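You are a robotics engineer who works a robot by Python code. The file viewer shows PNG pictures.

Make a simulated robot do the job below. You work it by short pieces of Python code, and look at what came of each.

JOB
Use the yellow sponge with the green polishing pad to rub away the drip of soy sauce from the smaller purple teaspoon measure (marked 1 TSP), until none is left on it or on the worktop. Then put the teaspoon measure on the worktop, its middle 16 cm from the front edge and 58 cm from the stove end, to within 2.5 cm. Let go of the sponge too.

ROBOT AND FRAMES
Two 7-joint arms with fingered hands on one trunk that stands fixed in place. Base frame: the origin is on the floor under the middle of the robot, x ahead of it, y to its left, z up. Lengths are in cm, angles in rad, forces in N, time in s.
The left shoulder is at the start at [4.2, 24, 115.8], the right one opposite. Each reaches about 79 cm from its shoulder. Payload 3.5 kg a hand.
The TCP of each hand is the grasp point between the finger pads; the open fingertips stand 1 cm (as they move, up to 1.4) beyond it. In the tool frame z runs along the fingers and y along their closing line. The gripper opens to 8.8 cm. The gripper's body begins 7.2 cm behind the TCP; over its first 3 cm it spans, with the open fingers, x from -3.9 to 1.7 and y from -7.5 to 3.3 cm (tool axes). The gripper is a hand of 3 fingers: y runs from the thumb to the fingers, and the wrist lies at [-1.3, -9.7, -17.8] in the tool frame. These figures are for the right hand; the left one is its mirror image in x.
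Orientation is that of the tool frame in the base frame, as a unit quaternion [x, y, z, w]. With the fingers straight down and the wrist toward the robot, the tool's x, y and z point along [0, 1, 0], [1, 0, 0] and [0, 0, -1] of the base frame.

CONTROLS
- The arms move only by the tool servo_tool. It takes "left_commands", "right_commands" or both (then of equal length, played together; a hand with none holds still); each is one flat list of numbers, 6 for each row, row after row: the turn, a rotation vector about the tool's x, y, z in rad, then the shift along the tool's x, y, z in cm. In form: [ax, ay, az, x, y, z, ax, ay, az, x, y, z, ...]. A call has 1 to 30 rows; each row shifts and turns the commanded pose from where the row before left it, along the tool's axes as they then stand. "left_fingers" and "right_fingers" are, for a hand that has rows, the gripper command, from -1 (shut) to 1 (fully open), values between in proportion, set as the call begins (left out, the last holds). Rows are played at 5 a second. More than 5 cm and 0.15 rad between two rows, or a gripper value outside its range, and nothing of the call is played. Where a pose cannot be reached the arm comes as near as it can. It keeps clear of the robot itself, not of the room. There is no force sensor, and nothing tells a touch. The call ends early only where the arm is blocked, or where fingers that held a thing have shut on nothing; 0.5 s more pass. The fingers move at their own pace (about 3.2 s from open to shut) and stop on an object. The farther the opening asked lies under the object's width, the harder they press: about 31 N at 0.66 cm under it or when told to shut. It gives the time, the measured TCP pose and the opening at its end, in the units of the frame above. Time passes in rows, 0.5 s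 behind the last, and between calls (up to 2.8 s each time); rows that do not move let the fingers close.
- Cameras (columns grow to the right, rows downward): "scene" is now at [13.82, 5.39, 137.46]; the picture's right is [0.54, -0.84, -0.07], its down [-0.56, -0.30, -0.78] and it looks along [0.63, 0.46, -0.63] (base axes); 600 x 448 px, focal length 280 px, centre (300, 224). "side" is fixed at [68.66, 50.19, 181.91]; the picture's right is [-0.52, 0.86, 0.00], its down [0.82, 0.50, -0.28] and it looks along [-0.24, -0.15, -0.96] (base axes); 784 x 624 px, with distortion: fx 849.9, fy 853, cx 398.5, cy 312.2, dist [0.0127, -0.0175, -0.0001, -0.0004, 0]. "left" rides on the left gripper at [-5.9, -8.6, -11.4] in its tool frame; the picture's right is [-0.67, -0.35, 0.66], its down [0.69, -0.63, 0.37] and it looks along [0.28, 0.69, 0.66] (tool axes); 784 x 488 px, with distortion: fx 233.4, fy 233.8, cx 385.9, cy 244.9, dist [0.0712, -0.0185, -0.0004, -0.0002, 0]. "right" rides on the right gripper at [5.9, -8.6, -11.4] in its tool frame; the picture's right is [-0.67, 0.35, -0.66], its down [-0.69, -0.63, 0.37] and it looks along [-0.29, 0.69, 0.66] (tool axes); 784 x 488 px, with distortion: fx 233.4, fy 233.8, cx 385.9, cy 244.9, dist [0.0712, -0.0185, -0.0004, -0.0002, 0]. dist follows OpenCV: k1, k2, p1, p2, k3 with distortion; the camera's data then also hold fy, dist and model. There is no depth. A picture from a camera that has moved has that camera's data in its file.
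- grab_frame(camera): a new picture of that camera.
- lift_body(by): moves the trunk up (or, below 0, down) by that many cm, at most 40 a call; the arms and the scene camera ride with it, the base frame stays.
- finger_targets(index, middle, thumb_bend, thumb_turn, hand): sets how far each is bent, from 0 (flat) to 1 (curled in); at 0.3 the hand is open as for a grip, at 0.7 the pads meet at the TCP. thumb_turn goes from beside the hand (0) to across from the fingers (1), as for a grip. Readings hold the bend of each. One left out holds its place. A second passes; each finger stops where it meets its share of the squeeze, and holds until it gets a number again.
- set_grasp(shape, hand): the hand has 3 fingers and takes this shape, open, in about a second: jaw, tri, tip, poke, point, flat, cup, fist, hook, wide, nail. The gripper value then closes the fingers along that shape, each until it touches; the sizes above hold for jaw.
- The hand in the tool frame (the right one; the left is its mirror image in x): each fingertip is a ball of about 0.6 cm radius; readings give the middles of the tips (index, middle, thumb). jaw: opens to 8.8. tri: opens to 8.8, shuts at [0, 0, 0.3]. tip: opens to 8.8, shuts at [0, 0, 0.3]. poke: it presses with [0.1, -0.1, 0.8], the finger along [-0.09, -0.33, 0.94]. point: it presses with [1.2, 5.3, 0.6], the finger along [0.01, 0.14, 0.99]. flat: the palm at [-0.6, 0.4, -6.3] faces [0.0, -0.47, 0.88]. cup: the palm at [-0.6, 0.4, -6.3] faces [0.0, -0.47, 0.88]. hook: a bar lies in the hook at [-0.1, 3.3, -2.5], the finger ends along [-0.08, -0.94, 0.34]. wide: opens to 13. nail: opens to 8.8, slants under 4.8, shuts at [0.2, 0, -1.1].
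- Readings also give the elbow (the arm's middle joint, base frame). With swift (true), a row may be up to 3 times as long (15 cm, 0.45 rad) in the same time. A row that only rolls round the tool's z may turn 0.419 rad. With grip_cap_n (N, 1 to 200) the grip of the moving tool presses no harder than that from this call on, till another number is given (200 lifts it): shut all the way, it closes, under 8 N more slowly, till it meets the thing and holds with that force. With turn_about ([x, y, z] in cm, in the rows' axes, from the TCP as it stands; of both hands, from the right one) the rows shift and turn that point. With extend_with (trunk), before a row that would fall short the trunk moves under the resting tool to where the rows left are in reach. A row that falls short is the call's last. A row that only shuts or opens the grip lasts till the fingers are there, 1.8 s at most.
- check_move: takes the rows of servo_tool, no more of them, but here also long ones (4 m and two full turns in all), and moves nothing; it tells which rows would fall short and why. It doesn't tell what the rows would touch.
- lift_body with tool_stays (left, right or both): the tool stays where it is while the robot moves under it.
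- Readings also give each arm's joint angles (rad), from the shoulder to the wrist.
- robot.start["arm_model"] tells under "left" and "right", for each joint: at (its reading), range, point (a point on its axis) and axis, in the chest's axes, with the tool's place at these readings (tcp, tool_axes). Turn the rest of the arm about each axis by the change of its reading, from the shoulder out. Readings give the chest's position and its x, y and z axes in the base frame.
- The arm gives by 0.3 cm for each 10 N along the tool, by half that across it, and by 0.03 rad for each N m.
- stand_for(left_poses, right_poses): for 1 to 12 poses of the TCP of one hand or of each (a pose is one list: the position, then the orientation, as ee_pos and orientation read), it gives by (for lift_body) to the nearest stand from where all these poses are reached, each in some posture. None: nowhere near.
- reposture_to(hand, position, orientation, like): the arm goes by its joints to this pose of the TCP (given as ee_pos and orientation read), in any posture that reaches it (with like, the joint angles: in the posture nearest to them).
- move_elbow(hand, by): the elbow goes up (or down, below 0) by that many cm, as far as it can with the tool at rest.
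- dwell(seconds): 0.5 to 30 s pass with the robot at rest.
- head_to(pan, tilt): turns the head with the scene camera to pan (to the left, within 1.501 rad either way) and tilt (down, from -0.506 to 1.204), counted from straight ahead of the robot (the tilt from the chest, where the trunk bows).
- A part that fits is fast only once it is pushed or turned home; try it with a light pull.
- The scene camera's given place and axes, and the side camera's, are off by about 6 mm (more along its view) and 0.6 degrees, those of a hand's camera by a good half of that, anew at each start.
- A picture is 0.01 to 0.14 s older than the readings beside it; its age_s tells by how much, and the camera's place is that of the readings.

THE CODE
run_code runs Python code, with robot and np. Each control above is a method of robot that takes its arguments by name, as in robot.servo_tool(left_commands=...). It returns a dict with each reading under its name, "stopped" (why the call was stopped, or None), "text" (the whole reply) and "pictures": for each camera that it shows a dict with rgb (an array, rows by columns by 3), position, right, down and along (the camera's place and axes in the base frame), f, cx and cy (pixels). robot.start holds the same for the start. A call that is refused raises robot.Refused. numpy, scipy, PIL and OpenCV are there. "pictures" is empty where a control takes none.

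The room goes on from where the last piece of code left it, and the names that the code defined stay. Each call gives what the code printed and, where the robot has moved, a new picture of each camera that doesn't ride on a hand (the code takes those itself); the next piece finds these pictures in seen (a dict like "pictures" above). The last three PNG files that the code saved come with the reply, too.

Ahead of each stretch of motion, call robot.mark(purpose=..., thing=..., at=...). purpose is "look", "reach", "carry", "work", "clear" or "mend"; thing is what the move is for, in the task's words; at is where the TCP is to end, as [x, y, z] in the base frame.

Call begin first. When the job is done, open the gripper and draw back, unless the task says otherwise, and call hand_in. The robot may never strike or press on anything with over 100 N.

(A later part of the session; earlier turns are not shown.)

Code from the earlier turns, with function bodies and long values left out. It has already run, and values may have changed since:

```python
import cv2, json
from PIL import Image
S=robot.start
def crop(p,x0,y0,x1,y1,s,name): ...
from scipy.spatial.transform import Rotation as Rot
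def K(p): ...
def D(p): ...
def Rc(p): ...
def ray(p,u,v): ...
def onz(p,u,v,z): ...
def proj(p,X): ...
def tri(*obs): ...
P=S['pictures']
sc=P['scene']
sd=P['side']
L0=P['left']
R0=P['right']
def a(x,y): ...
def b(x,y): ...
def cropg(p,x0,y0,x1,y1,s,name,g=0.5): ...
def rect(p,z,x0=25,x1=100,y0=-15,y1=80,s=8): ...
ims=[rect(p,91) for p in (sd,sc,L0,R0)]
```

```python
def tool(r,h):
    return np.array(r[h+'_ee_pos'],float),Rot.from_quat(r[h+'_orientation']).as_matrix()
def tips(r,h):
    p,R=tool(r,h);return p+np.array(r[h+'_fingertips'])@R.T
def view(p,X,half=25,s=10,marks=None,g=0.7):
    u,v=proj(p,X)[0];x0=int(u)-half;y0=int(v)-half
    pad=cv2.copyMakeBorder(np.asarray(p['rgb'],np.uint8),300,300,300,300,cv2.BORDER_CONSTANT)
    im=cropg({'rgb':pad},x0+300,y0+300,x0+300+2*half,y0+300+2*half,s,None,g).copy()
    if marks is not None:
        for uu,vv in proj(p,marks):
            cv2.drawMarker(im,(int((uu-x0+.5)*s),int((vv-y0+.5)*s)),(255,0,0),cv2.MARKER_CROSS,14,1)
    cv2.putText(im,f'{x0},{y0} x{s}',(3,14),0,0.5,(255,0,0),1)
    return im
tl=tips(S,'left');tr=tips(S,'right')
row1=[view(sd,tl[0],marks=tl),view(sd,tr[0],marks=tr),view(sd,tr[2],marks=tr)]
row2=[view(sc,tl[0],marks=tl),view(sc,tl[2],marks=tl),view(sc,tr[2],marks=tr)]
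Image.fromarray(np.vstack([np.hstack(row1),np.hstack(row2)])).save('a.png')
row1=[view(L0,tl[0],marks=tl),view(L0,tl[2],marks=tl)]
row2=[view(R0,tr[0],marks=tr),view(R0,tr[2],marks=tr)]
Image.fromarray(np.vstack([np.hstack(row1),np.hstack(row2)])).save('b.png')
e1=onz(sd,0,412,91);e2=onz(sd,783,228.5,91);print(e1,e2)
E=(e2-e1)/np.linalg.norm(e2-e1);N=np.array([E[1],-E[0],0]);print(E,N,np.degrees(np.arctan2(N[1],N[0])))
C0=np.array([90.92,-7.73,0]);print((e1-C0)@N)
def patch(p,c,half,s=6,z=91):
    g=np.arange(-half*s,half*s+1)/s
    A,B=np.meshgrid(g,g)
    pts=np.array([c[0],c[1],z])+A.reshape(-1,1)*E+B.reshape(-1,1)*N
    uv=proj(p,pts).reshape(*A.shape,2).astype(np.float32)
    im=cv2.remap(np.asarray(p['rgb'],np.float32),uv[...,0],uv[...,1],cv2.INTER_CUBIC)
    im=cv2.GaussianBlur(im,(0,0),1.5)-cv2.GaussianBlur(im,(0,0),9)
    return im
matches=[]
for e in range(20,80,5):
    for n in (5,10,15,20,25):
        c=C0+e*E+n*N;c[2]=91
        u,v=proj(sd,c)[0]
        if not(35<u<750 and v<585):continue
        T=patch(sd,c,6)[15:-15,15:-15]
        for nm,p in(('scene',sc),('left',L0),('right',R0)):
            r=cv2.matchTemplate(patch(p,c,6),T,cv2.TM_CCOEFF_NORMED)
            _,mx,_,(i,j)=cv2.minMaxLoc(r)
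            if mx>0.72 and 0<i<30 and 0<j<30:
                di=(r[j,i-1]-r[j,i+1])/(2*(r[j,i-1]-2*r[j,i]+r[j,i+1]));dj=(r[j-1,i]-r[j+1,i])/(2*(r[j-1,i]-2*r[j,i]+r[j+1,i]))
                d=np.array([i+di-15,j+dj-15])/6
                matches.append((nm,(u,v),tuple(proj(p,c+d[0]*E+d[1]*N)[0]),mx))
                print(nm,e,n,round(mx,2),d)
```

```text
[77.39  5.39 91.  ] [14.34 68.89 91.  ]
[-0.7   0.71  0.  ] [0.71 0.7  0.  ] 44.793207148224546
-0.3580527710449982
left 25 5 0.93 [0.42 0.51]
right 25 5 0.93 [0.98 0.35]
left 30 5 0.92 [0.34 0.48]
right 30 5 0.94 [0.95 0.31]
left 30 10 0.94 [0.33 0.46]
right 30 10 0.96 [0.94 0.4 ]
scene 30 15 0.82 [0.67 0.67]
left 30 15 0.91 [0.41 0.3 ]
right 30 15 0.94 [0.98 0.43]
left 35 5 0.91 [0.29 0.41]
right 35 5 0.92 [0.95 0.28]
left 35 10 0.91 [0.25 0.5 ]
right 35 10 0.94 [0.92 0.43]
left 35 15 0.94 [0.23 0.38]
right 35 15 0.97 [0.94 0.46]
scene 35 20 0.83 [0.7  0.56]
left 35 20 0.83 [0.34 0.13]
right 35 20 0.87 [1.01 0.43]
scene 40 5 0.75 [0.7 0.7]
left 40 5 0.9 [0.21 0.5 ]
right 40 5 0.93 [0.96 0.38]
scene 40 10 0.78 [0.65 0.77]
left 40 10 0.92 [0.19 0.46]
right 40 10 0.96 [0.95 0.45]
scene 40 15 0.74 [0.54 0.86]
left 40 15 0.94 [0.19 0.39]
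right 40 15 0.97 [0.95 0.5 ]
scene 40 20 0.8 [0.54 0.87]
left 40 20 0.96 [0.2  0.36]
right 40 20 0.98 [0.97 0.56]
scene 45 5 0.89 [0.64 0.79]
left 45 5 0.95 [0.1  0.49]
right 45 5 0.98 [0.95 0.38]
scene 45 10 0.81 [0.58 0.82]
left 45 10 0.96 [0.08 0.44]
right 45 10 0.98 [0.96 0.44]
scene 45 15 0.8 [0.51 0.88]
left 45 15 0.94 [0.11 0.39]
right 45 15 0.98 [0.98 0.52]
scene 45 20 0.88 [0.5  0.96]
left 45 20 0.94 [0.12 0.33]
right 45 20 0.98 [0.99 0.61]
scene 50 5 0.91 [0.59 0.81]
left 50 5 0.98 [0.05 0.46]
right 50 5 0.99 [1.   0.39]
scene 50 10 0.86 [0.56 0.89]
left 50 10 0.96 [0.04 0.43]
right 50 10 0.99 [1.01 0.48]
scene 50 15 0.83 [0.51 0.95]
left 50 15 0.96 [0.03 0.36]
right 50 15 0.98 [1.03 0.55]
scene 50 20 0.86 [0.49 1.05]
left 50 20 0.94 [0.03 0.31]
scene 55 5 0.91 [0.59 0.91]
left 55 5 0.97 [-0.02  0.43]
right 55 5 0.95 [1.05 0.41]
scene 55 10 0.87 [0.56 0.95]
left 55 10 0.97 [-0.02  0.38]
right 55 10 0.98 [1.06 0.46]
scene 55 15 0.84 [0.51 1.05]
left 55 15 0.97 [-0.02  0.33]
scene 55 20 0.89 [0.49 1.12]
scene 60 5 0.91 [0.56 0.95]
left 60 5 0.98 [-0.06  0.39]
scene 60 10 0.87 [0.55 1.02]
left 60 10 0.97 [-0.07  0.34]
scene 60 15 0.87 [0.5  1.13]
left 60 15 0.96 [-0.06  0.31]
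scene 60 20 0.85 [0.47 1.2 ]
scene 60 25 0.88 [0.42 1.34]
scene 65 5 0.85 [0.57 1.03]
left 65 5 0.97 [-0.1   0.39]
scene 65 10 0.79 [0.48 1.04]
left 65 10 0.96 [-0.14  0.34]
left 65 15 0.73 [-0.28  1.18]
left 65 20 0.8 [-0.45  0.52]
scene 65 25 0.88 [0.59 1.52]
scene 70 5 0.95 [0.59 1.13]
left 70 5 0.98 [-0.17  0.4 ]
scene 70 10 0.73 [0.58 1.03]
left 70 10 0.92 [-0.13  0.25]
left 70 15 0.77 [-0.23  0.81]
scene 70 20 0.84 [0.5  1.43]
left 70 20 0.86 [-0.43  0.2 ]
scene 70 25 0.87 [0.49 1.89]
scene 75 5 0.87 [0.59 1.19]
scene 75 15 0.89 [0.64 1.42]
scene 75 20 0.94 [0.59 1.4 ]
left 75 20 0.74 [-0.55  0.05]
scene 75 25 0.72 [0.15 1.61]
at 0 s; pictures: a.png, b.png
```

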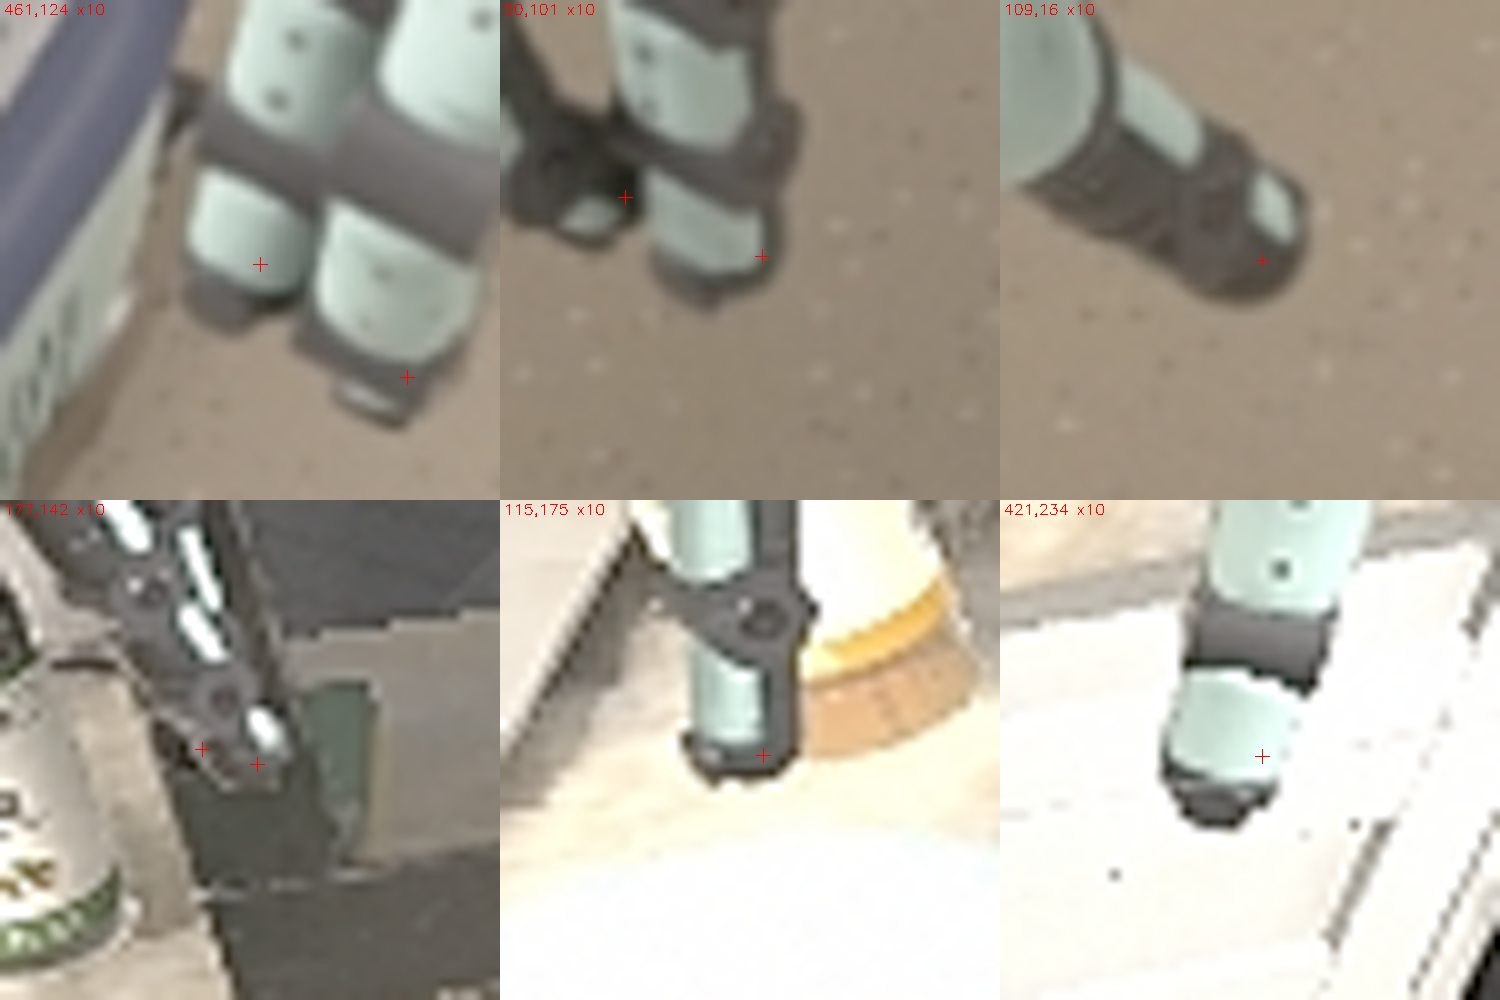

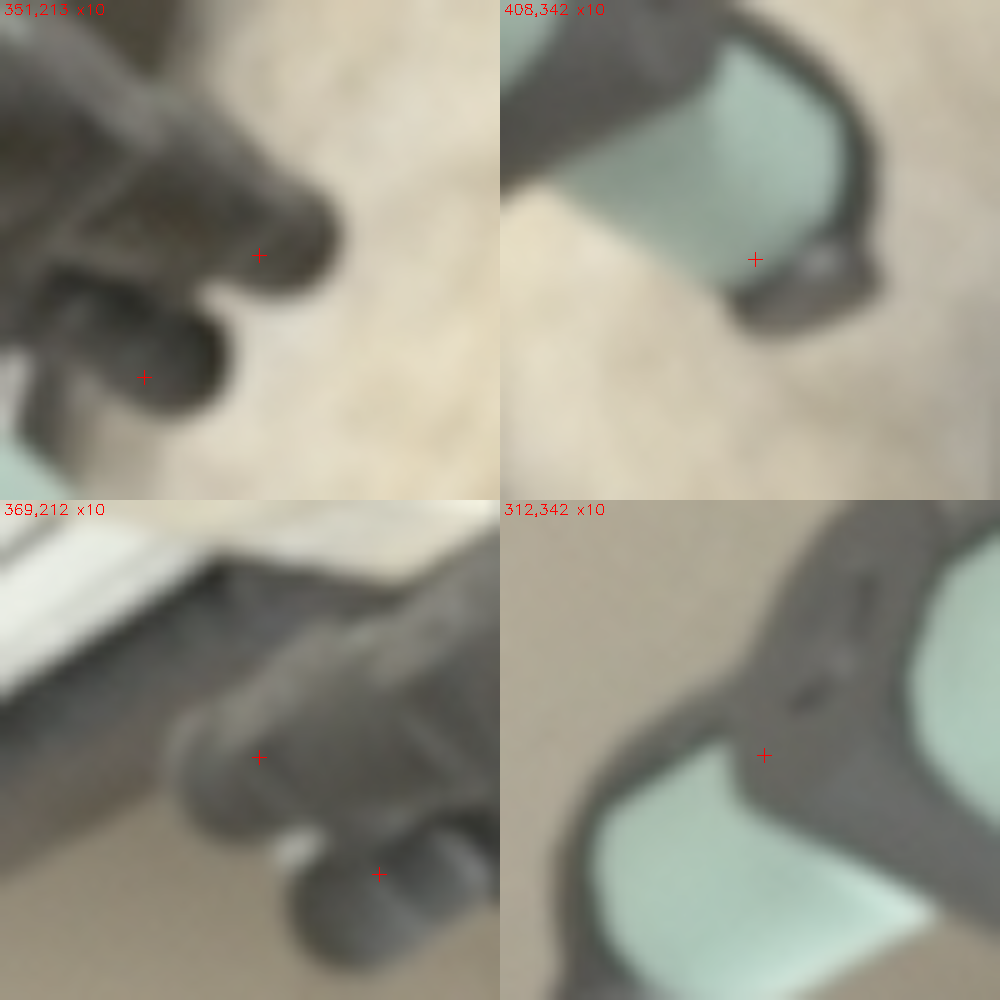

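```python
from scipy.optimize import least_squares
def corr(p,x):
    q=dict(p);R=Rc(p);U,_,Vt=np.linalg.svd(R);R=U@Vt
    q['position']=np.array(p['position'])+R@x[:3];R2=R@Rot.from_rotvec(x[3:6]).as_matrix()
    q['right'],q['down'],q['along']=R2.T;return q
names=['side','scene','left','right']
ctrl=[]
def addc(nm,p,X,off,sig): ctrl.append((nm,p,X,proj(p,X)[0]+np.array(off),sig))
addc('side',sd,tl[0],(-2,-1),2);addc('side',sd,tl[1],(-2,-1.5),2);addc('side',sd,tr[0],(-4.5,-1.5),2);addc('side',sd,tr[2],(-2.5,-2),2)
addc('scene',sc,tl[2],(-2,-2),1.2);addc('scene',sc,tr[2],(-3.5,0),1.2);addc('scene',sc,tl[0],(-1,-1),1.5)
addc('left',L0,tl[0],(2.0,-1.9),1);addc('left',L0,tl[1],(2.0,-2.4),1);addc('left',L0,tl[2],(1,-5),3)
addc('right',R0,tr[0],(-2,2),1);addc('right',R0,tr[1],(-2.3,3),1);addc('right',R0,tr[2],(-8.5,15),3)
mt=[m for m in matches if m[3]>(0.8 if m[0]=='scene' else 0.9)]
def res0(x):
    c={n:x[6*i:6*i+6] for i,n in enumerate(names)};z=x[24];r=[]
    for n in names:
        k=1 if n in('side','scene') else 0.6
        r+=list(c[n]/(k*np.array([.45,.45,1.0,.007,.007,.007])))
    Q={n:corr(P[n],c[n]) for n in names}
    for nm,uv,uv2,_ in mt:
        r+=list((proj(Q[nm],onz(Q['side'],*uv,z))[0]-uv2)/0.25)
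    for nm,p,X,uv,sg in ctrl: r+=list((proj(corr(p,c[nm]),X)[0]-uv)/sg)
    return np.array(r)
sol=least_squares(res0,np.r_[np.zeros(24),91],loss='soft_l1',x_scale=np.r_[np.tile([1,1,1,.01,.01,.01],4),1])
cov=np.linalg.inv(sol.jac.T@sol.jac)
CAL={n:sol.x[6*i:6*i+6] for i,n in enumerate(names)};ZT=sol.x[24]
for n in names: print(n,CAL[n][:3],np.degrees(CAL[n][3:]))
print('z',ZT,np.sqrt(cov[24,24]));r=res0(sol.x);print(r[24:-26].std(),r[-26:])
Q={n:corr(P[n],CAL[n]) for n in names}
sd,sc,L0,R0=Q['side'],Q['scene'],Q['left'],Q['right']
print('bowl',tri(a(193,495),b(647,378),(L0,785/2,563/2)))
print('handle end',tri(a(318,990),b(642,241)))
for A_,B_ in [((490,155),(397,487)),((783,85),(182,520)),((922,520),(210,328)),((622,603),(408,300))]:
    print(tri(a(*A_),b(*B_)))
print('puddle',tri(a(398,575),b(535,392)))
print('counter corner',tri((sc,1036/2,428/2),(L0,1017/2,30/2),(R0,838/2,428/2)),onz(R0,838/2,428/2,ZT),onz(L0,1017/2,30/2,ZT),onz(sc,1036/2,428/2,ZT))
```

```text
side [-0.08  0.25  0.6 ] [ 0.17  0.19 -0.11]
scene [ 0.11 -0.25 -0.15] [-0.46  0.23 -0.68]
left [-0.18  0.17 -0.58] [0.   0.2  0.01]
right [ 0.1  -0.26  0.52] [-0.16  0.33 -0.23]
z 91.27107398673002 0.1526769527896356
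0.4780226089622815 [ 0.59 -0.3   0.64  0.    0.12 -0.46 -0.46 -0.36  0.37 -0.13 -0.14  1.15 -0.11 -0.46 -0.27  0.   -0.02  0.21 -0.2  -1.46 -0.46  0.49  0.15 -0.23
  0.64 -1.43]
bowl (array([53.19, 53.23, 92.56]), array([0.01, 0.07, 0.06]))
handle end (array([60.4 , 60.33, 91.44]), array([0., 0.]))
(array([44.08, 54.98, 93.91]), array([0.09, 0.09]))
(array([39.59, 59.55, 94.02]), array([0.07, 0.07]))
(array([46.28, 66.06, 94.59]), array([0.02, 0.02]))
(array([50.91, 61.62, 94.35]), array([0.03, 0.03]))
puddle (array([52.12, 57.79, 90.99]), array([0.01, 0.01]))
counter corner (array([90.91, -8.03, 90.84]), array([0.09, 0.1 , 0.04])) [90.25 -7.83 91.27] [89.99 -7.47 91.27] [90.38 -7.9  91.27]
at 0 s; pictures: none, as the robot has not moved
```

```python
ZT=91.15
e1=onz(sd,0,412,ZT);e2=onz(sd,783,228.5,ZT)
E=(e2-e1)/np.linalg.norm(e2-e1);N=np.array([E[1],-E[0],0]);Z=np.array([0,0,1.])
c=onz(R0,838/2,428/2,ZT);C0=e1+E*((c-e1)@E);print(C0,E,N,(c-e1)@N)
def W(e,n,h): return C0+e*E+n*N+h*Z
def CF(X): d=np.array(X)-C0;return np.stack([d@E,d@N,d@Z],-1)
print('stove edge',CF(onz(R0,745/2,80/2,ZT)),CF(onz(R0,815/2,340/2,ZT)),CF(onz(L0,940/2,83/2,ZT)),CF(onz(L0,700/2,240/2,ZT)))
print('bowl',CF(onz(*a(193,495),92.65)),'rim',CF(onz(*a(112,495),92.65)),CF(onz(*a(276,495),92.65)),CF(onz(*a(175,413),92.65)))
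print('handle end',CF(onz(*a(318,990),91.45)),CF(onz(*a(275,975),91.45)),CF(onz(*a(355,958),91.45)))
print('handle mid',CF(onz(*a(233,760),92)),CF(onz(*a(286,748),92)),'neck',CF(onz(*a(213,668),92.2)),CF(onz(*a(262,655),92.2)))
for uv in [(490,155),(783,85),(922,520),(622,603)]: print('sponge',CF(onz(*a(*uv),94.2)))
for uv in [(275,467),(318,457),(376,503),(399,577),(362,632),(262,645)]: print('puddle',CF(onz(*a(*uv),ZT)))
print('plate',tri((sd,642,372),(sc,178,218)),[CF(onz(sd,u/2,v/2,93.5)) for u,v in[(1283,760),(1290,830),(1320,890),(1305,670)]])
print('mw top left front',CF(tri((sd,1490/2,1129/2),(sc,349/2,212/2))[0]),tri((sd,1490/2,1129/2),(sc,349/2,212/2))[1],CF(onz(sc,402/2,388/2,ZT+1)),CF(onz(sc,691/2,347/2,ZT+1)))
print('mw handle',CF(tri((sd,618/2,1228/2),(sc,604/2,232/2))[0]))
print('target',W(58,16,0), 'shoulders',CF([4.2,24,115.8]),CF([4.2,-24,115.8]))
def Rdown(yaw):
    y=np.array([np.cos(yaw),np.sin(yaw),0]);z=np.array([0,0,-1.]);return np.array([np.cross(y,z),y,z]).T
def pose(p,R): return [float(v) for v in list(p)+list(Rot.from_matrix(R).as_quat())]
for nm,pp in(('spoon',W(70,18,1)),('target',W(58,16,1)),('sponge',W(80,16,2))):
    for yaw in(-45,45,135):
        for h in('left','right'):
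            try: t=robot.stand_for(**{h+'_poses':[pose(pp,Rdown(np.radians(yaw)))]})['text']
            except robot.Refused as ex: t=str(ex)
            print(nm,yaw,h,t[:200].replace('\n',' | '))
```

```text
[90.65 -7.69 91.15] [-0.71  0.71 -0.  ] [0.71 0.71 0.  ] -0.29409172015339385
stove edge [-1.6  65.62  0.  ] [-0.57 13.8   0.  ] [0.55 9.37 0.  ] [-0.71 63.82  0.  ]
bowl [69.59 16.47  1.5 ] rim [67.95 16.08  1.5 ] [71.26 16.88  1.5 ] [69.68 14.75  1.5 ]
handle end [69.54 26.59  0.3 ] [68.77 26.1   0.3 ] [70.45 26.17  0.3 ]
handle mid [69.02 21.81  0.85] [70.15 21.84  0.85] neck [69.1  19.94  1.05] [70.15 19.92  1.05]
sponge [77.29 11.31  3.05]
sponge [83.7  11.33  3.05]
sponge [83.66 20.63  3.05]
sponge [77.22 20.78  3.05]
puddle [71.66 16.17  0.  ]
puddle [72.6  16.18  0.  ]
puddle [73.52 17.4   0.  ]
puddle [73.55 18.99  0.  ]
puddle [72.48 19.9   0.  ]
puddle [70.37 19.66  0.  ]
plate (array([40.5 , 61.25, 97.93]), array([0.61, 0.61])) [array([86.06, 13.22,  2.35]), array([85.24, 16.83,  2.35]), array([85.76, 20.14,  2.35]), array([88.75,  8.84,  2.35])]
mw top left front [80.34 31.07 27.19] [0.25 0.25] [81.01 32.09  1.  ] [35.3  30.83  1.  ]
mw handle [49.32 27.07 22.16]
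target [61.04 44.68 91.15] shoulders [ 83.48 -38.85  24.65] [ 49.49 -72.74  24.65]
spoon -45 left by: -20.0
spoon -45 right by: None
spoon 45 left by: -10.0
spoon 45 right by: None
spoon 135 left by: -20.0
spoon 135 right by: None
target -45 left by: -20.0
target -45 right by: None
target 45 left by: -20.0
target 45 right by: None
target 135 left by: None
target 135 right by: None
sponge -45 left by: -10.0
sponge -45 right by: None
sponge 45 left by: 0.0
sponge 45 right by: None
sponge 135 left by: -20.0
sponge 135 right by: None
at 0 s; pictures: scene, side
```

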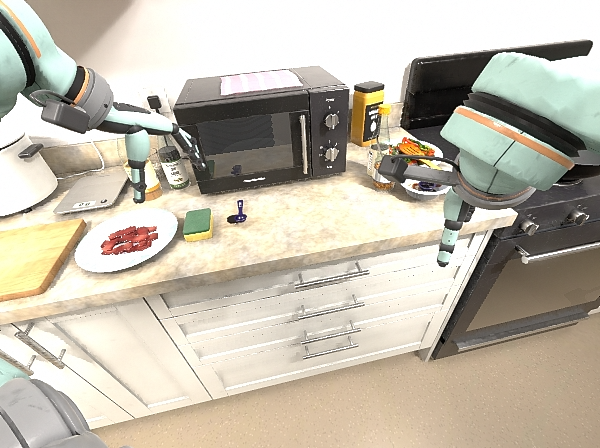

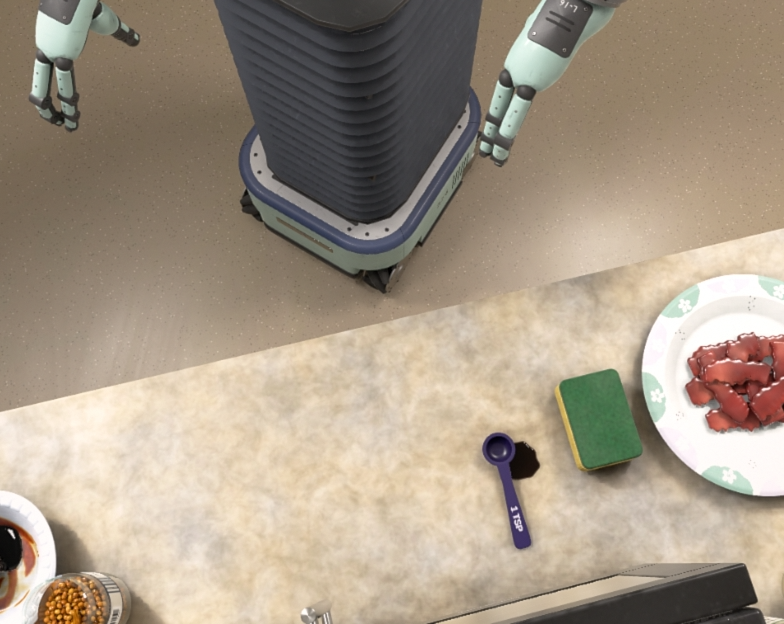

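```python
def grab(c):
    return corr(robot.grab_frame(camera=c)['pictures'][c],CAL[c])
fr=[grab('side') for i in range(6)]
st=np.array([f['rgb'] for f in fr],float);print(st.std(0).mean())
av=st.mean(0);side0=av.copy()
im=av[425:555,472:548]
im1=(cv2.resize(im,None,fx=9,fy=9,interpolation=cv2.INTER_LANCZOS4)*2.0).clip(0,255).astype(np.uint8)
ch=im/(im.sum(2,keepdims=True)+1)
im2=(cv2.resize((ch-1/3)*3+0.5,None,fx=9,fy=9,interpolation=cv2.INTER_NEAREST)*255).clip(0,255).astype(np.uint8)
Image.fromarray(np.hstack([im1,im2])).save('a.png')
print(robot.grab_frame(camera='scene')['text'])
```

```text
0.664645183250271
taken
at 0 s; pictures: a.png
```

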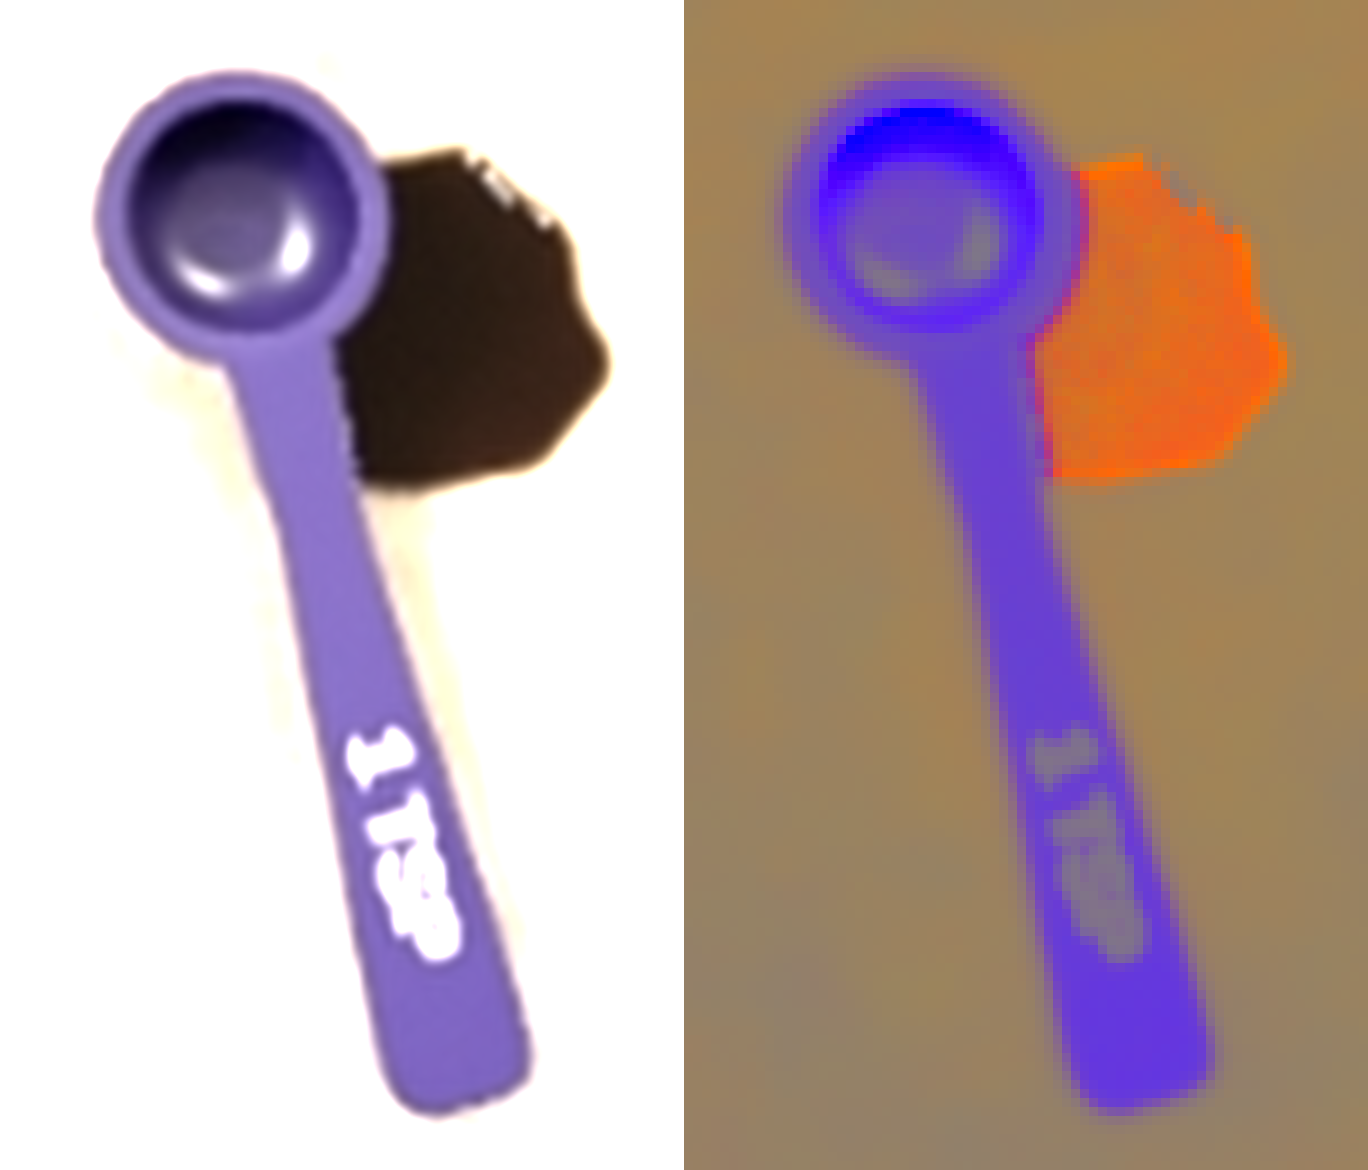

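```python
YN=np.arctan2(N[1],N[0])
def Rt(yawdeg,lean=0):
    # yaw counted from N; lean>0 tips the wrist toward the front edge
    return Rot.from_rotvec(-E*np.radians(lean)).as_matrix()@Rdown(YN+np.radians(yawdeg))
print(CF(C0+Rt(-90,20)[:,2]))
for lean in(0,5,10,15,20,30):
    out=[]
    for pp in(W(69.6,21.2,1.2),W(63.5,19,1.2),W(58,16.5,1.2),W(80,21,5)):
        out.append(robot.stand_for(left_poses=[pose(pp,Rt(-90,lean))])['text'])
    print(lean,out)
for n in np.arange(10,30,2.):
    print(n,robot.stand_for(left_poses=[pose(W(69.6,n,1.2),Rt(-90,0))])['text'],end='; ')
def rows_from(p0,R0_,poses):
    out=[];p=p0;R=R0_
    for q,Rq in poses:
        out+=list(Rot.from_matrix(R.T@Rq).as_rotvec())+list(R.T@(q-p));p,R=q,Rq
    return [float(v) for v in out]
p0,Rl=tool(S,'left')
print(robot.check_move(left_commands=rows_from(p0,Rl,[(W(69.6,21.2,6),Rt(-90,0)),(W(69.6,21.2,1.2),Rt(-90,0))]))['text'])
```

```text
[-0.    0.34 -0.94]
0 ['by: None', 'by: -20.0', 'by: -20.0', 'by: None']
5 ['by: None', 'by: -20.0', 'by: -20.0', 'by: None']
10 ['by: -20.0', 'by: -20.0', 'by: -20.0', 'by: None']
15 ['by: -20.0', 'by: -20.0', 'by: -20.0', 'by: -10.0']
20 ['by: -20.0', 'by: -20.0', 'by: -20.0', 'by: -10.0']
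30 ['by: -20.0', 'by: -20.0', 'by: -10.0', 'by: -10.0']
10.0 by: -10.0; 12.0 by: -10.0; 14.0 by: -20.0; 16.0 by: -20.0; 18.0 by: -20.0; 20.0 by: None; 22.0 by: None; 24.0 by: None; 26.0 by: None; 28.0 by: None; left hand would fall short: row 1, 2 (row 1: the arm is stretched; short by 0.6 cm and 0.017 rad; the last pose is in reach with the trunk moved by -5.0 cm; with extend_with the robot looks for a place from which the rows are in reach)
left fingertips at the last pose, as now bent (base frame): [[59.4, 52.6, 92.3], [60.5, 53.5, 92.2], [52.8, 60.0, 92.4]]
at 0 s; pictures: scene, side
```

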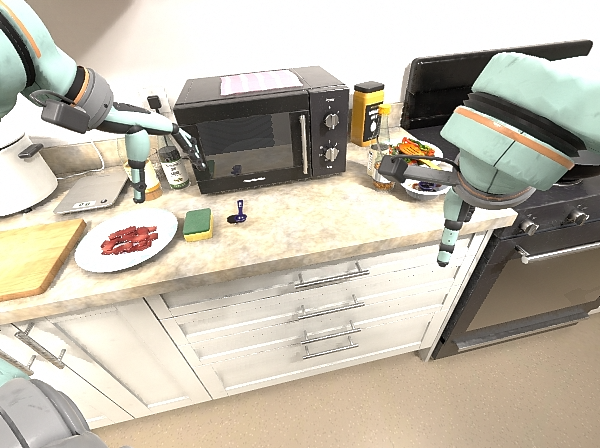

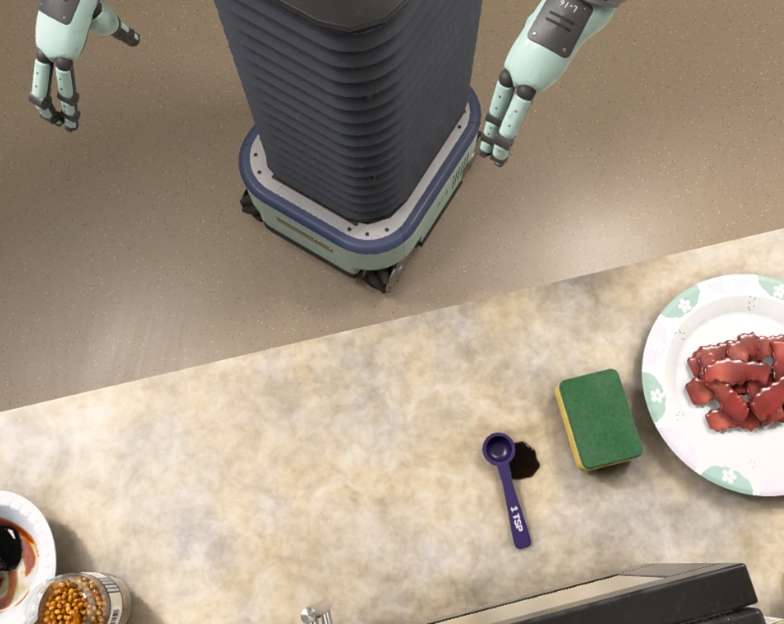

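```python
def L(v): return [float(x) for x in v]
def rep(r):
    global last
    last=r;p,R=tool(r,'left')
    print('t',r['time'],'stopped',r['stopped'],'| tcp',CF(p),'open',r['left_opening'],'| elbow',CF(r['left_elbow']),'| q',r['left_joint angles'])
    print('  tips',CF(tips(r,'left')).round(2).tolist(),'bend',r['left_bend'],'chest',r['chest position'])
robot.mark(purpose='reach',thing='smaller purple teaspoon measure',at=L(W(69.6,21,1.25)))
r=robot.lift_body(by=-20);rep(r);print(r['text'])
```

```text
t 3.0 stopped None | tcp [75.35 -7.92  7.62] open 8.75 | elbow [103.62 -19.09   6.44] | q [-0.785, 1.349, 2.183, 2.224, 2.73, -2.077, 1.197]
  tips [[71.5, -4.84, 7.47], [72.45, -3.65, 7.3], [78.86, -11.49, 7.45]] bend [0.3, 0.3, 0.3, 0.97] chest [10.62, 0.09, 92.96]
time: 3.0
left_ee_pos: [31.85, 40.08, 98.77]
left_orientation: [0.707, 0.708, 0.002, 0.002]
left_opening: 8.75
left_shape: jaw
left_bend: [0.3, 0.3, 0.3, 0.97]
left_fingertips: [[-0.56, 4.89, 0.18], [0.95, 5.07, 0.35], [-0.03, -5.01, 0.14]]
left_joint angles: [-0.785, 1.349, 2.183, 2.224, 2.73, -2.077, 1.197]
left_elbow: [3.98, 52.21, 97.59]
right_ee_pos: [47.32, 4.85, 90.83]
right_orientation: [0.706, 0.708, -0.014, -0.012]
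right_opening: 8.78
right_shape: jaw
right_bend: [0.3, 0.3, 0.3, 0.97]
right_fingertips: [[0.52, 4.86, 0.24], [-0.94, 5.01, 0.29], [-0.01, -5.01, 0.14]]
right_joint angles: [2.752, 0.737, -1.597, 1.97, -1.993, 1.686, -1.861]
right_elbow: [38.42, -24.81, 114.82]
trunk travel left (down, up): [-3.6, 41.8]
chest position: [10.62, 0.09, 92.96]
chest axes: [[0.8965, -0.0007, -0.4431], [0.0, 1.0, -0.0015], [0.4431, 0.0014, 0.8965]]
head pan, tilt: [0.579, 0.571]
at 3 s; pictures: scene, side
```

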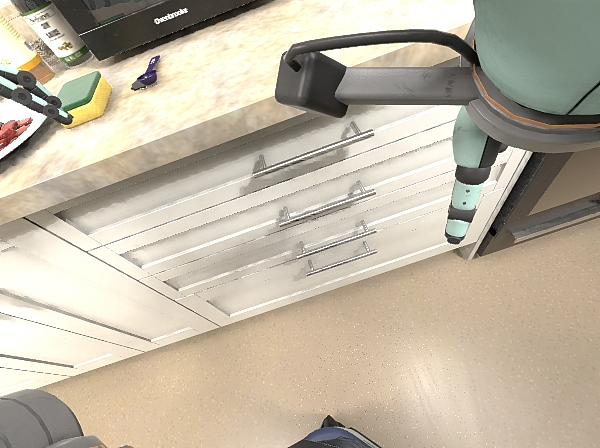

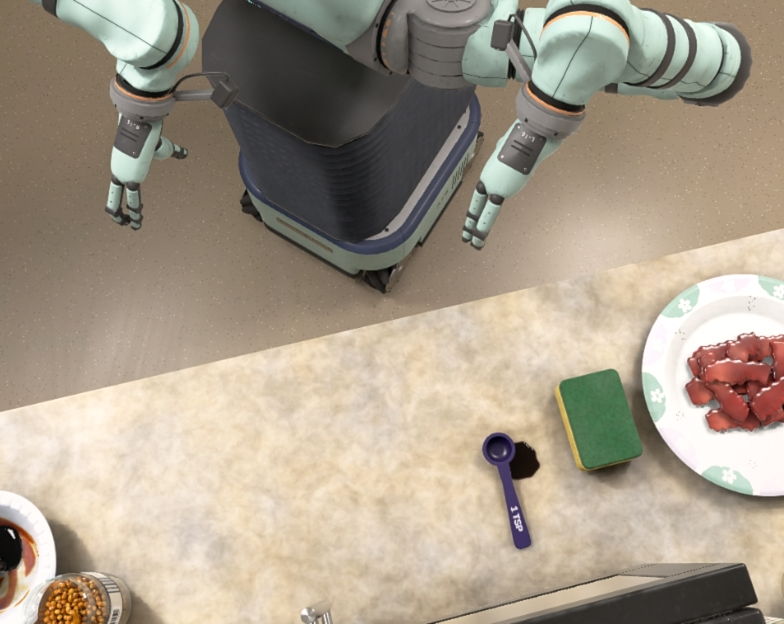

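```python
sc1=corr(seen['scene'],CAL['scene']);L1=grab('left');sd1=corr(seen['side'],CAL['side'])
print(CF(sc1['position']),CF(L1['position']))
mk=np.array([W(69.59,16.47,1.5),W(69.54,26.59,.3),W(73.55,18.99,0),W(77.29,11.31,3.05),W(83.7,11.33,3.05),W(83.66,20.63,3.05),W(77.22,20.78,3.05),W(77.29,11.31,0)])
Image.fromarray(np.hstack([view(sc1,W(70,19,1),30,12,mk),view(L1,W(70,19,1),30,12,mk)])).save('a.png')
crop(L1,0,0,784,488,2,'b.png')
AM=S['arm_model']['left']
def fk(q,r=None):
    r=r or last
    Rm=np.eye(3);t=np.zeros(3);pts=[]
    for i in range(7):
        pt=np.array(AM['point'][i]);ax=np.array(AM['axis'][i]);ax/=np.linalg.norm(ax)
        pts.append(Rm@pt+t)
        Ri=Rot.from_rotvec(ax*(q[i]-AM['at'][i])).as_matrix()
        t=t+Rm@(pt-Ri@pt);Rm=Rm@Ri
    Cx=np.array(r['chest axes']).T;cp=np.array(r['chest position'])
    return Cx@(Rm@np.array(AM['tcp'])+t)+cp,Cx@Rm@np.array(AM['tool_axes']).T,np.array(pts)@Cx.T+cp
q=np.array(last['left_joint angles']);pp,RR,pts=fk(q);print(pp,last['left_ee_pos'],pts[3],last['left_elbow']);print(CF(pts))
rg=np.array(AM['range'])
def ik(q0,p,R):
    def f(q):
        a_,b_,_=fk(q);return np.r_[a_-p,30*Rot.from_matrix(R.T@b_).as_rotvec(),0.3*(q-q0)]
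    s=least_squares(f,np.clip(q0,rg[:,0]+.031,rg[:,1]-.031),bounds=(rg[:,0]+.03,rg[:,1]-.03));return s.x,np.linalg.norm(s.fun[:6])
from scipy.interpolate import PchipInterpolator
cmd=list(tool(last,'left'))
def plan(wps,v=3.0,w=0.11,start=None,nmin=2):
    st=start or cmd
    ps=np.array([st[0]]+[x[0] for x in wps]);R0_=st[1]
    rv=np.array([np.zeros(3)]+[Rot.from_matrix(x[1]@R0_.T).as_rotvec() for x in wps])
    vs=np.array([x[2] if len(x)>2 else v for x in wps])
    d=np.maximum(np.maximum(np.linalg.norm(np.diff(ps,axis=0),axis=1)/vs,np.linalg.norm(np.diff(rv,axis=0),axis=1)/w),1e-3)
    s=np.r_[0,np.cumsum(d)];f=PchipInterpolator(s,np.c_[CF(ps),rv])
    n=max(nmin,int(np.ceil(s[-1]))+1)
    while True:
        wt=np.ones(n);wt[0]=.5;wt[-1]=.5
        y=f(np.cumsum(wt)/wt.sum()*s[-1]*(1-1e-12))
        poses=[(W(*k[:3]),Rot.from_rotvec(k[3:]).as_matrix()@R0_) for k in y]
        rows=np.array(rows_from(st[0],st[1],poses)).reshape(-1,6)
        if np.linalg.norm(rows[:,:3],axis=1).max()<.145 and np.linalg.norm(rows[:,3:],axis=1).max()<4.9: return poses
        n+=1
def check(poses,every=3):
    print(len(poses),robot.check_move(left_commands=rows_from(cmd[0],cmd[1],poses))['text'])
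    q=np.array(last['left_joint angles'])
    for i,(p,R) in enumerate(poses):
        q,e=ik(q,p,R)
        if i%every==0 or i==len(poses)-1:
            pts=fk(q)[2];print(i,CF(p),'err',round(e,2),'elbow',CF(pts[3]),'wrist',CF(pts[5]),q)
def play(poses,**kw):
    r=robot.servo_tool(left_commands=rows_from(cmd[0],cmd[1],poses),**kw)
    cmd[0],cmd[1]=poses[-1];rep(r);p,R=tool(r,'left')
    print('  off cmd',CF(p)-CF(cmd[0]),np.degrees(Rot.from_matrix(cmd[1].T@R).as_rotvec()));return r
ps=plan([(W(69.6,19.5,6.2),Rt(-88)),(W(69.6,21,4.2),Rt(-90),1.5)]);check(ps)
```

```text
[ 52.14 -34.    18.28] [ 77.56 -18.37  19.45]
[31.78 39.84 99.13] [31.85, 40.08, 98.77] [ 3.94 52.19 97.45] [3.98, 52.21, 97.59]
[[ 71.73 -36.71   0.24]
 [ 77.09 -32.79   1.36]
 [ 85.3  -29.08   2.12]
 [103.64 -19.13   6.3 ]
 [ 98.13 -16.37  13.65]
 [ 83.03 -14.19  25.72]
 [ 80.69 -11.82  21.34]]
13 every row is in reach
left fingertips at the last pose, as now bent (base frame): [[59.6, 52.5, 95.1], [60.7, 53.4, 95.0], [53.0, 59.9, 95.3]]
0 [74.84 -5.82  7.62] err 0.0 elbow [103.02 -17.85   5.81] wrist [ 82.97 -11.39  25.36] [-0.73  1.38  2.08  2.16  2.68 -2.05  1.09]
3 [72.21  5.13  7.47] err 0.0 elbow [ 98.53 -12.23   7.12] wrist [81.6   2.3  25.24] [-0.61  1.61  1.74  1.72  2.59 -1.93  0.5 ]
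6 [70.43 13.28  7.08] err 0.0 elbow [92.9  -8.52 10.12] wrist [80.18 12.63 24.86] [-0.64  1.85  1.59  1.23  2.71 -1.93  0.02]
9 [69.63 18.66  6.4 ] err 0.01 elbow [85.73 -5.67 11.64] wrist [79.37 19.39 24.19] [-0.9   2.11  1.79  0.72  2.83 -2.11 -0.25]
12 [69.6 21.   4.2] err 0.0 elbow [80.28 -4.48 11.54] wrist [79.28 22.28 21.99] [-0.95  2.3   1.89  0.34  2.83 -2.26 -0.4 ]
at 3 s; pictures: scene, side, a.png, b.png
```

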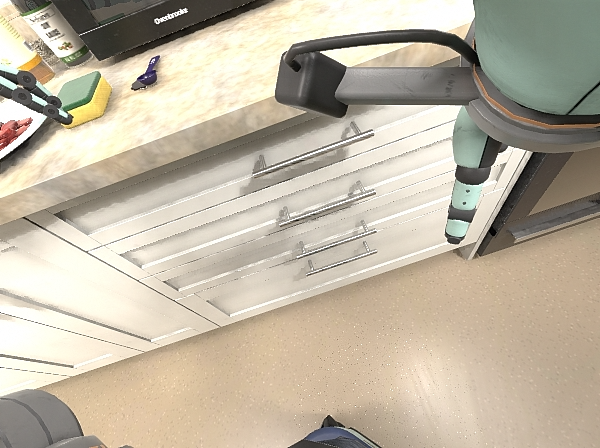

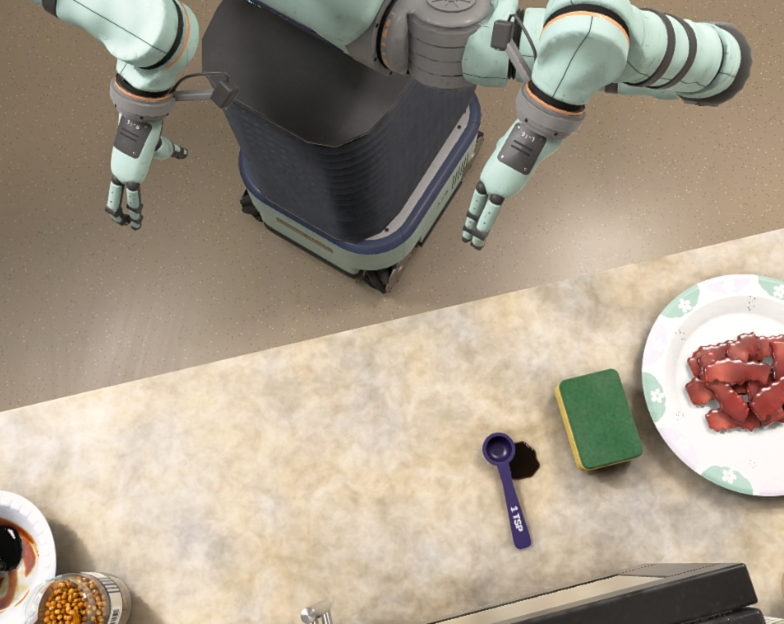

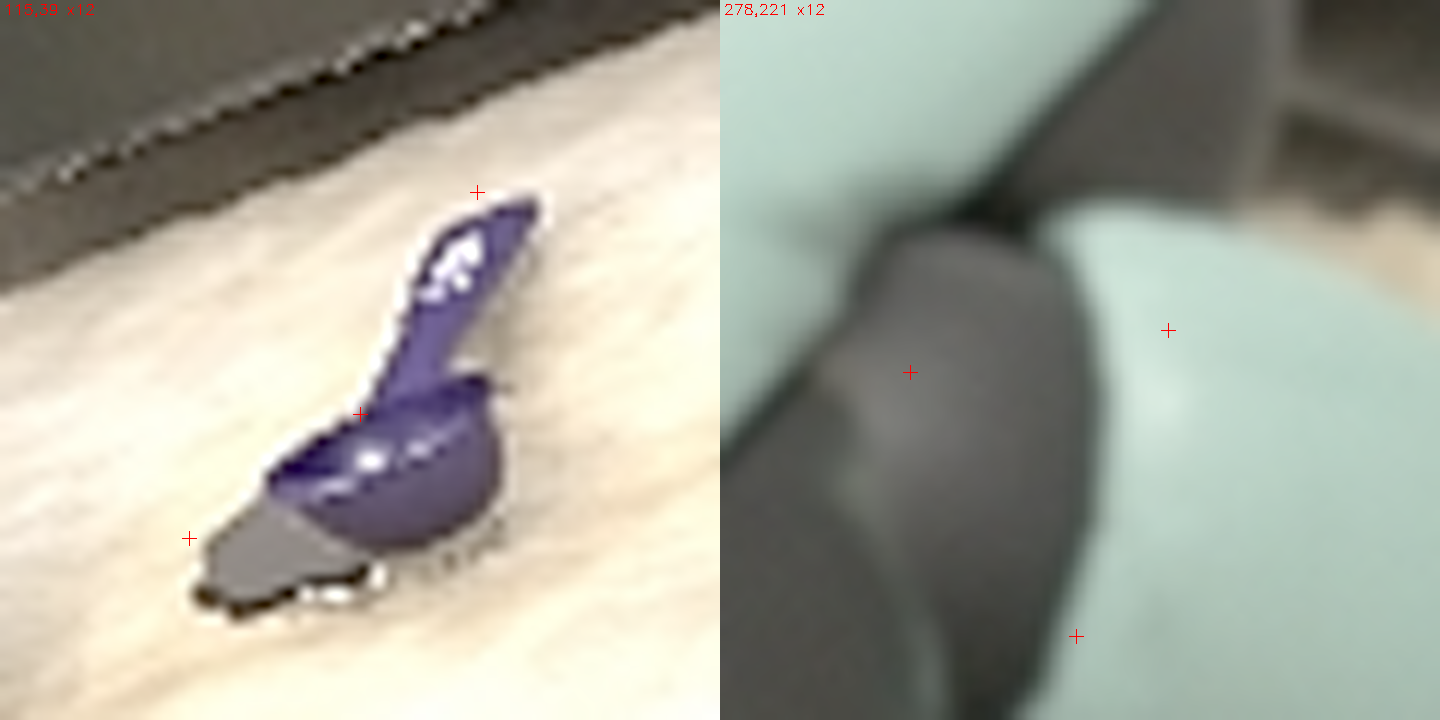

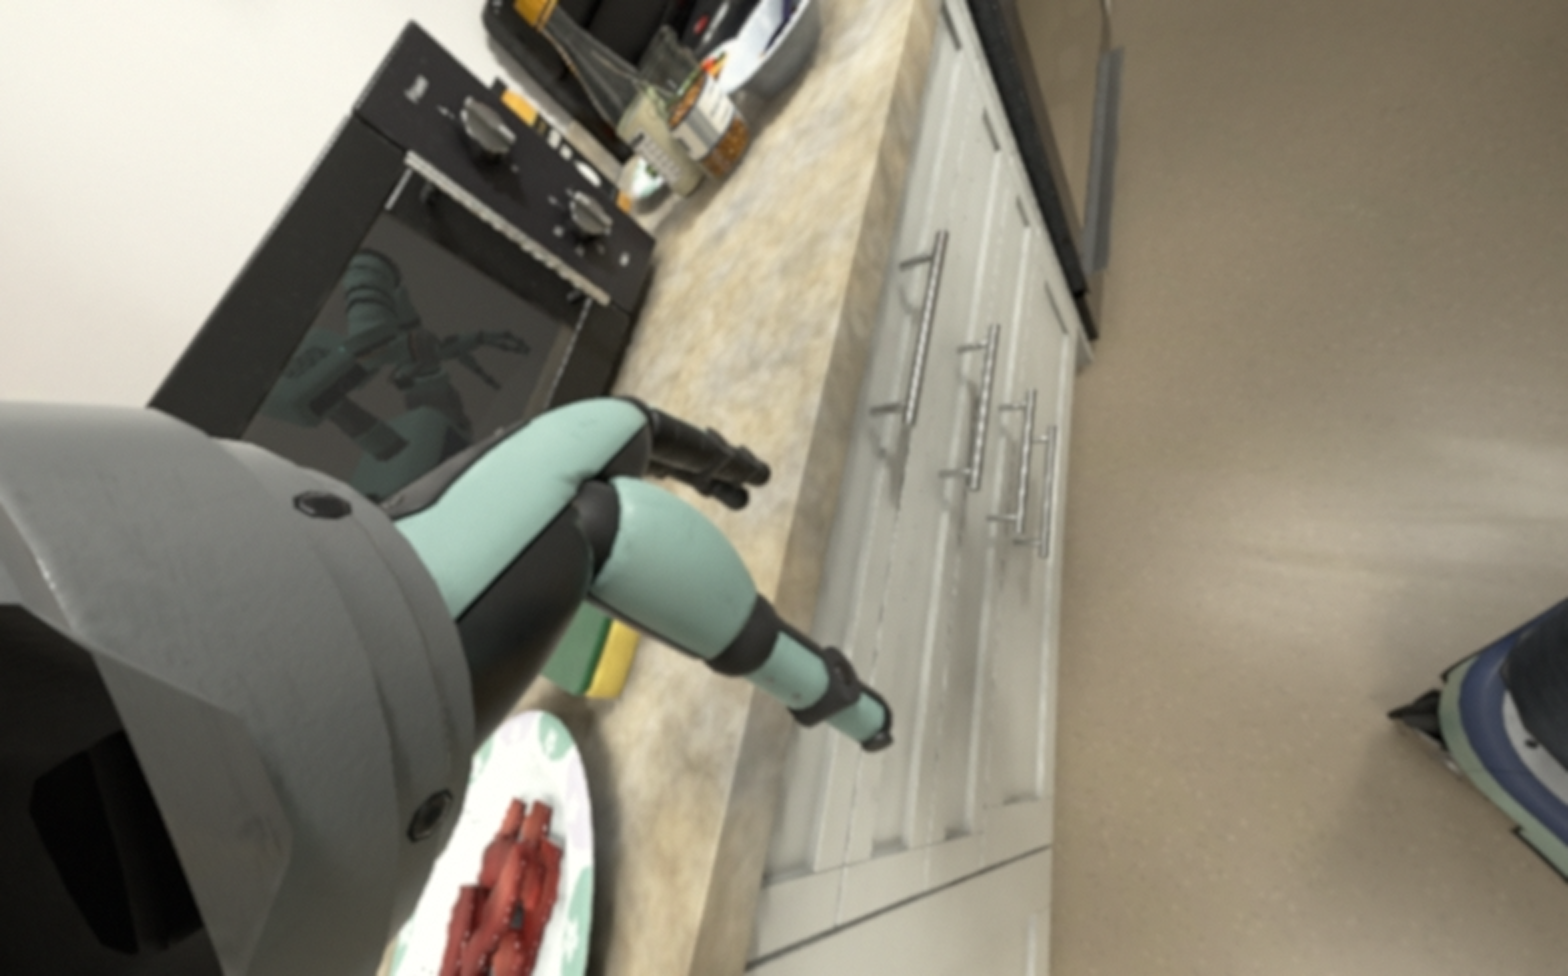

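```python
RS=Rt(-89,6)
ps=plan([(W(69.6,18.8,6.0),Rt(-87,6)),(W(69.6,20.8,3.8),RS,1.5)]);check(ps,6)
r=play(ps,left_fingers=-0.3)
L2=grab('left');crop(L2,200,100,650,488,3,'a.png');print(r['left_fingertips'])
```

```text
13 every row is in reach
left fingertips at the last pose, as now bent (base frame): [[59.5, 52.4, 94.7], [60.6, 53.3, 94.7], [52.8, 59.7, 94.9]]
0 [74.83 -5.87  7.62] err 0.0 elbow [103.03 -17.86   5.78] wrist [ 82.92 -11.6   25.33] [-0.73  1.38  2.08  2.17  2.67 -2.05  1.09]
6 [70.35 12.92  6.93] err 0.0 elbow [94.16 -9.12  9.37] wrist [80.01 10.7  24.64] [-0.59  1.8   1.57  1.35  2.61 -1.85 -0.  ]
12 [69.6 20.8  3.8] err 0.0 elbow [86.5  -5.86 11.44] wrist [79.31 20.05 21.61] [-0.81  2.08  1.52  0.77  2.83 -1.89 -0.51]
t 6.5 stopped None | tcp [69.42 20.93  3.76] open 3.04 | elbow [86.94 -6.15 11.66] | q [-0.675, 2.077, 1.374, 0.791, 2.859, -1.878, -0.499]
  tips [[67.37, 20.44, 3.4], [67.36, 21.94, 3.6], [71.62, 20.9, 3.62]] bend [0.56, 0.56, 0.56, 1.0] chest [10.81, 0.16, 92.97]
  off cmd [-0.18  0.13 -0.04] [ 0.2  -0.36  0.08]
[[-0.56, 2.04, 0.3], [0.95, 2.08, 0.25], [-0.01, -2.2, 0.14]]
at 7 s; pictures: scene, side, a.png
```

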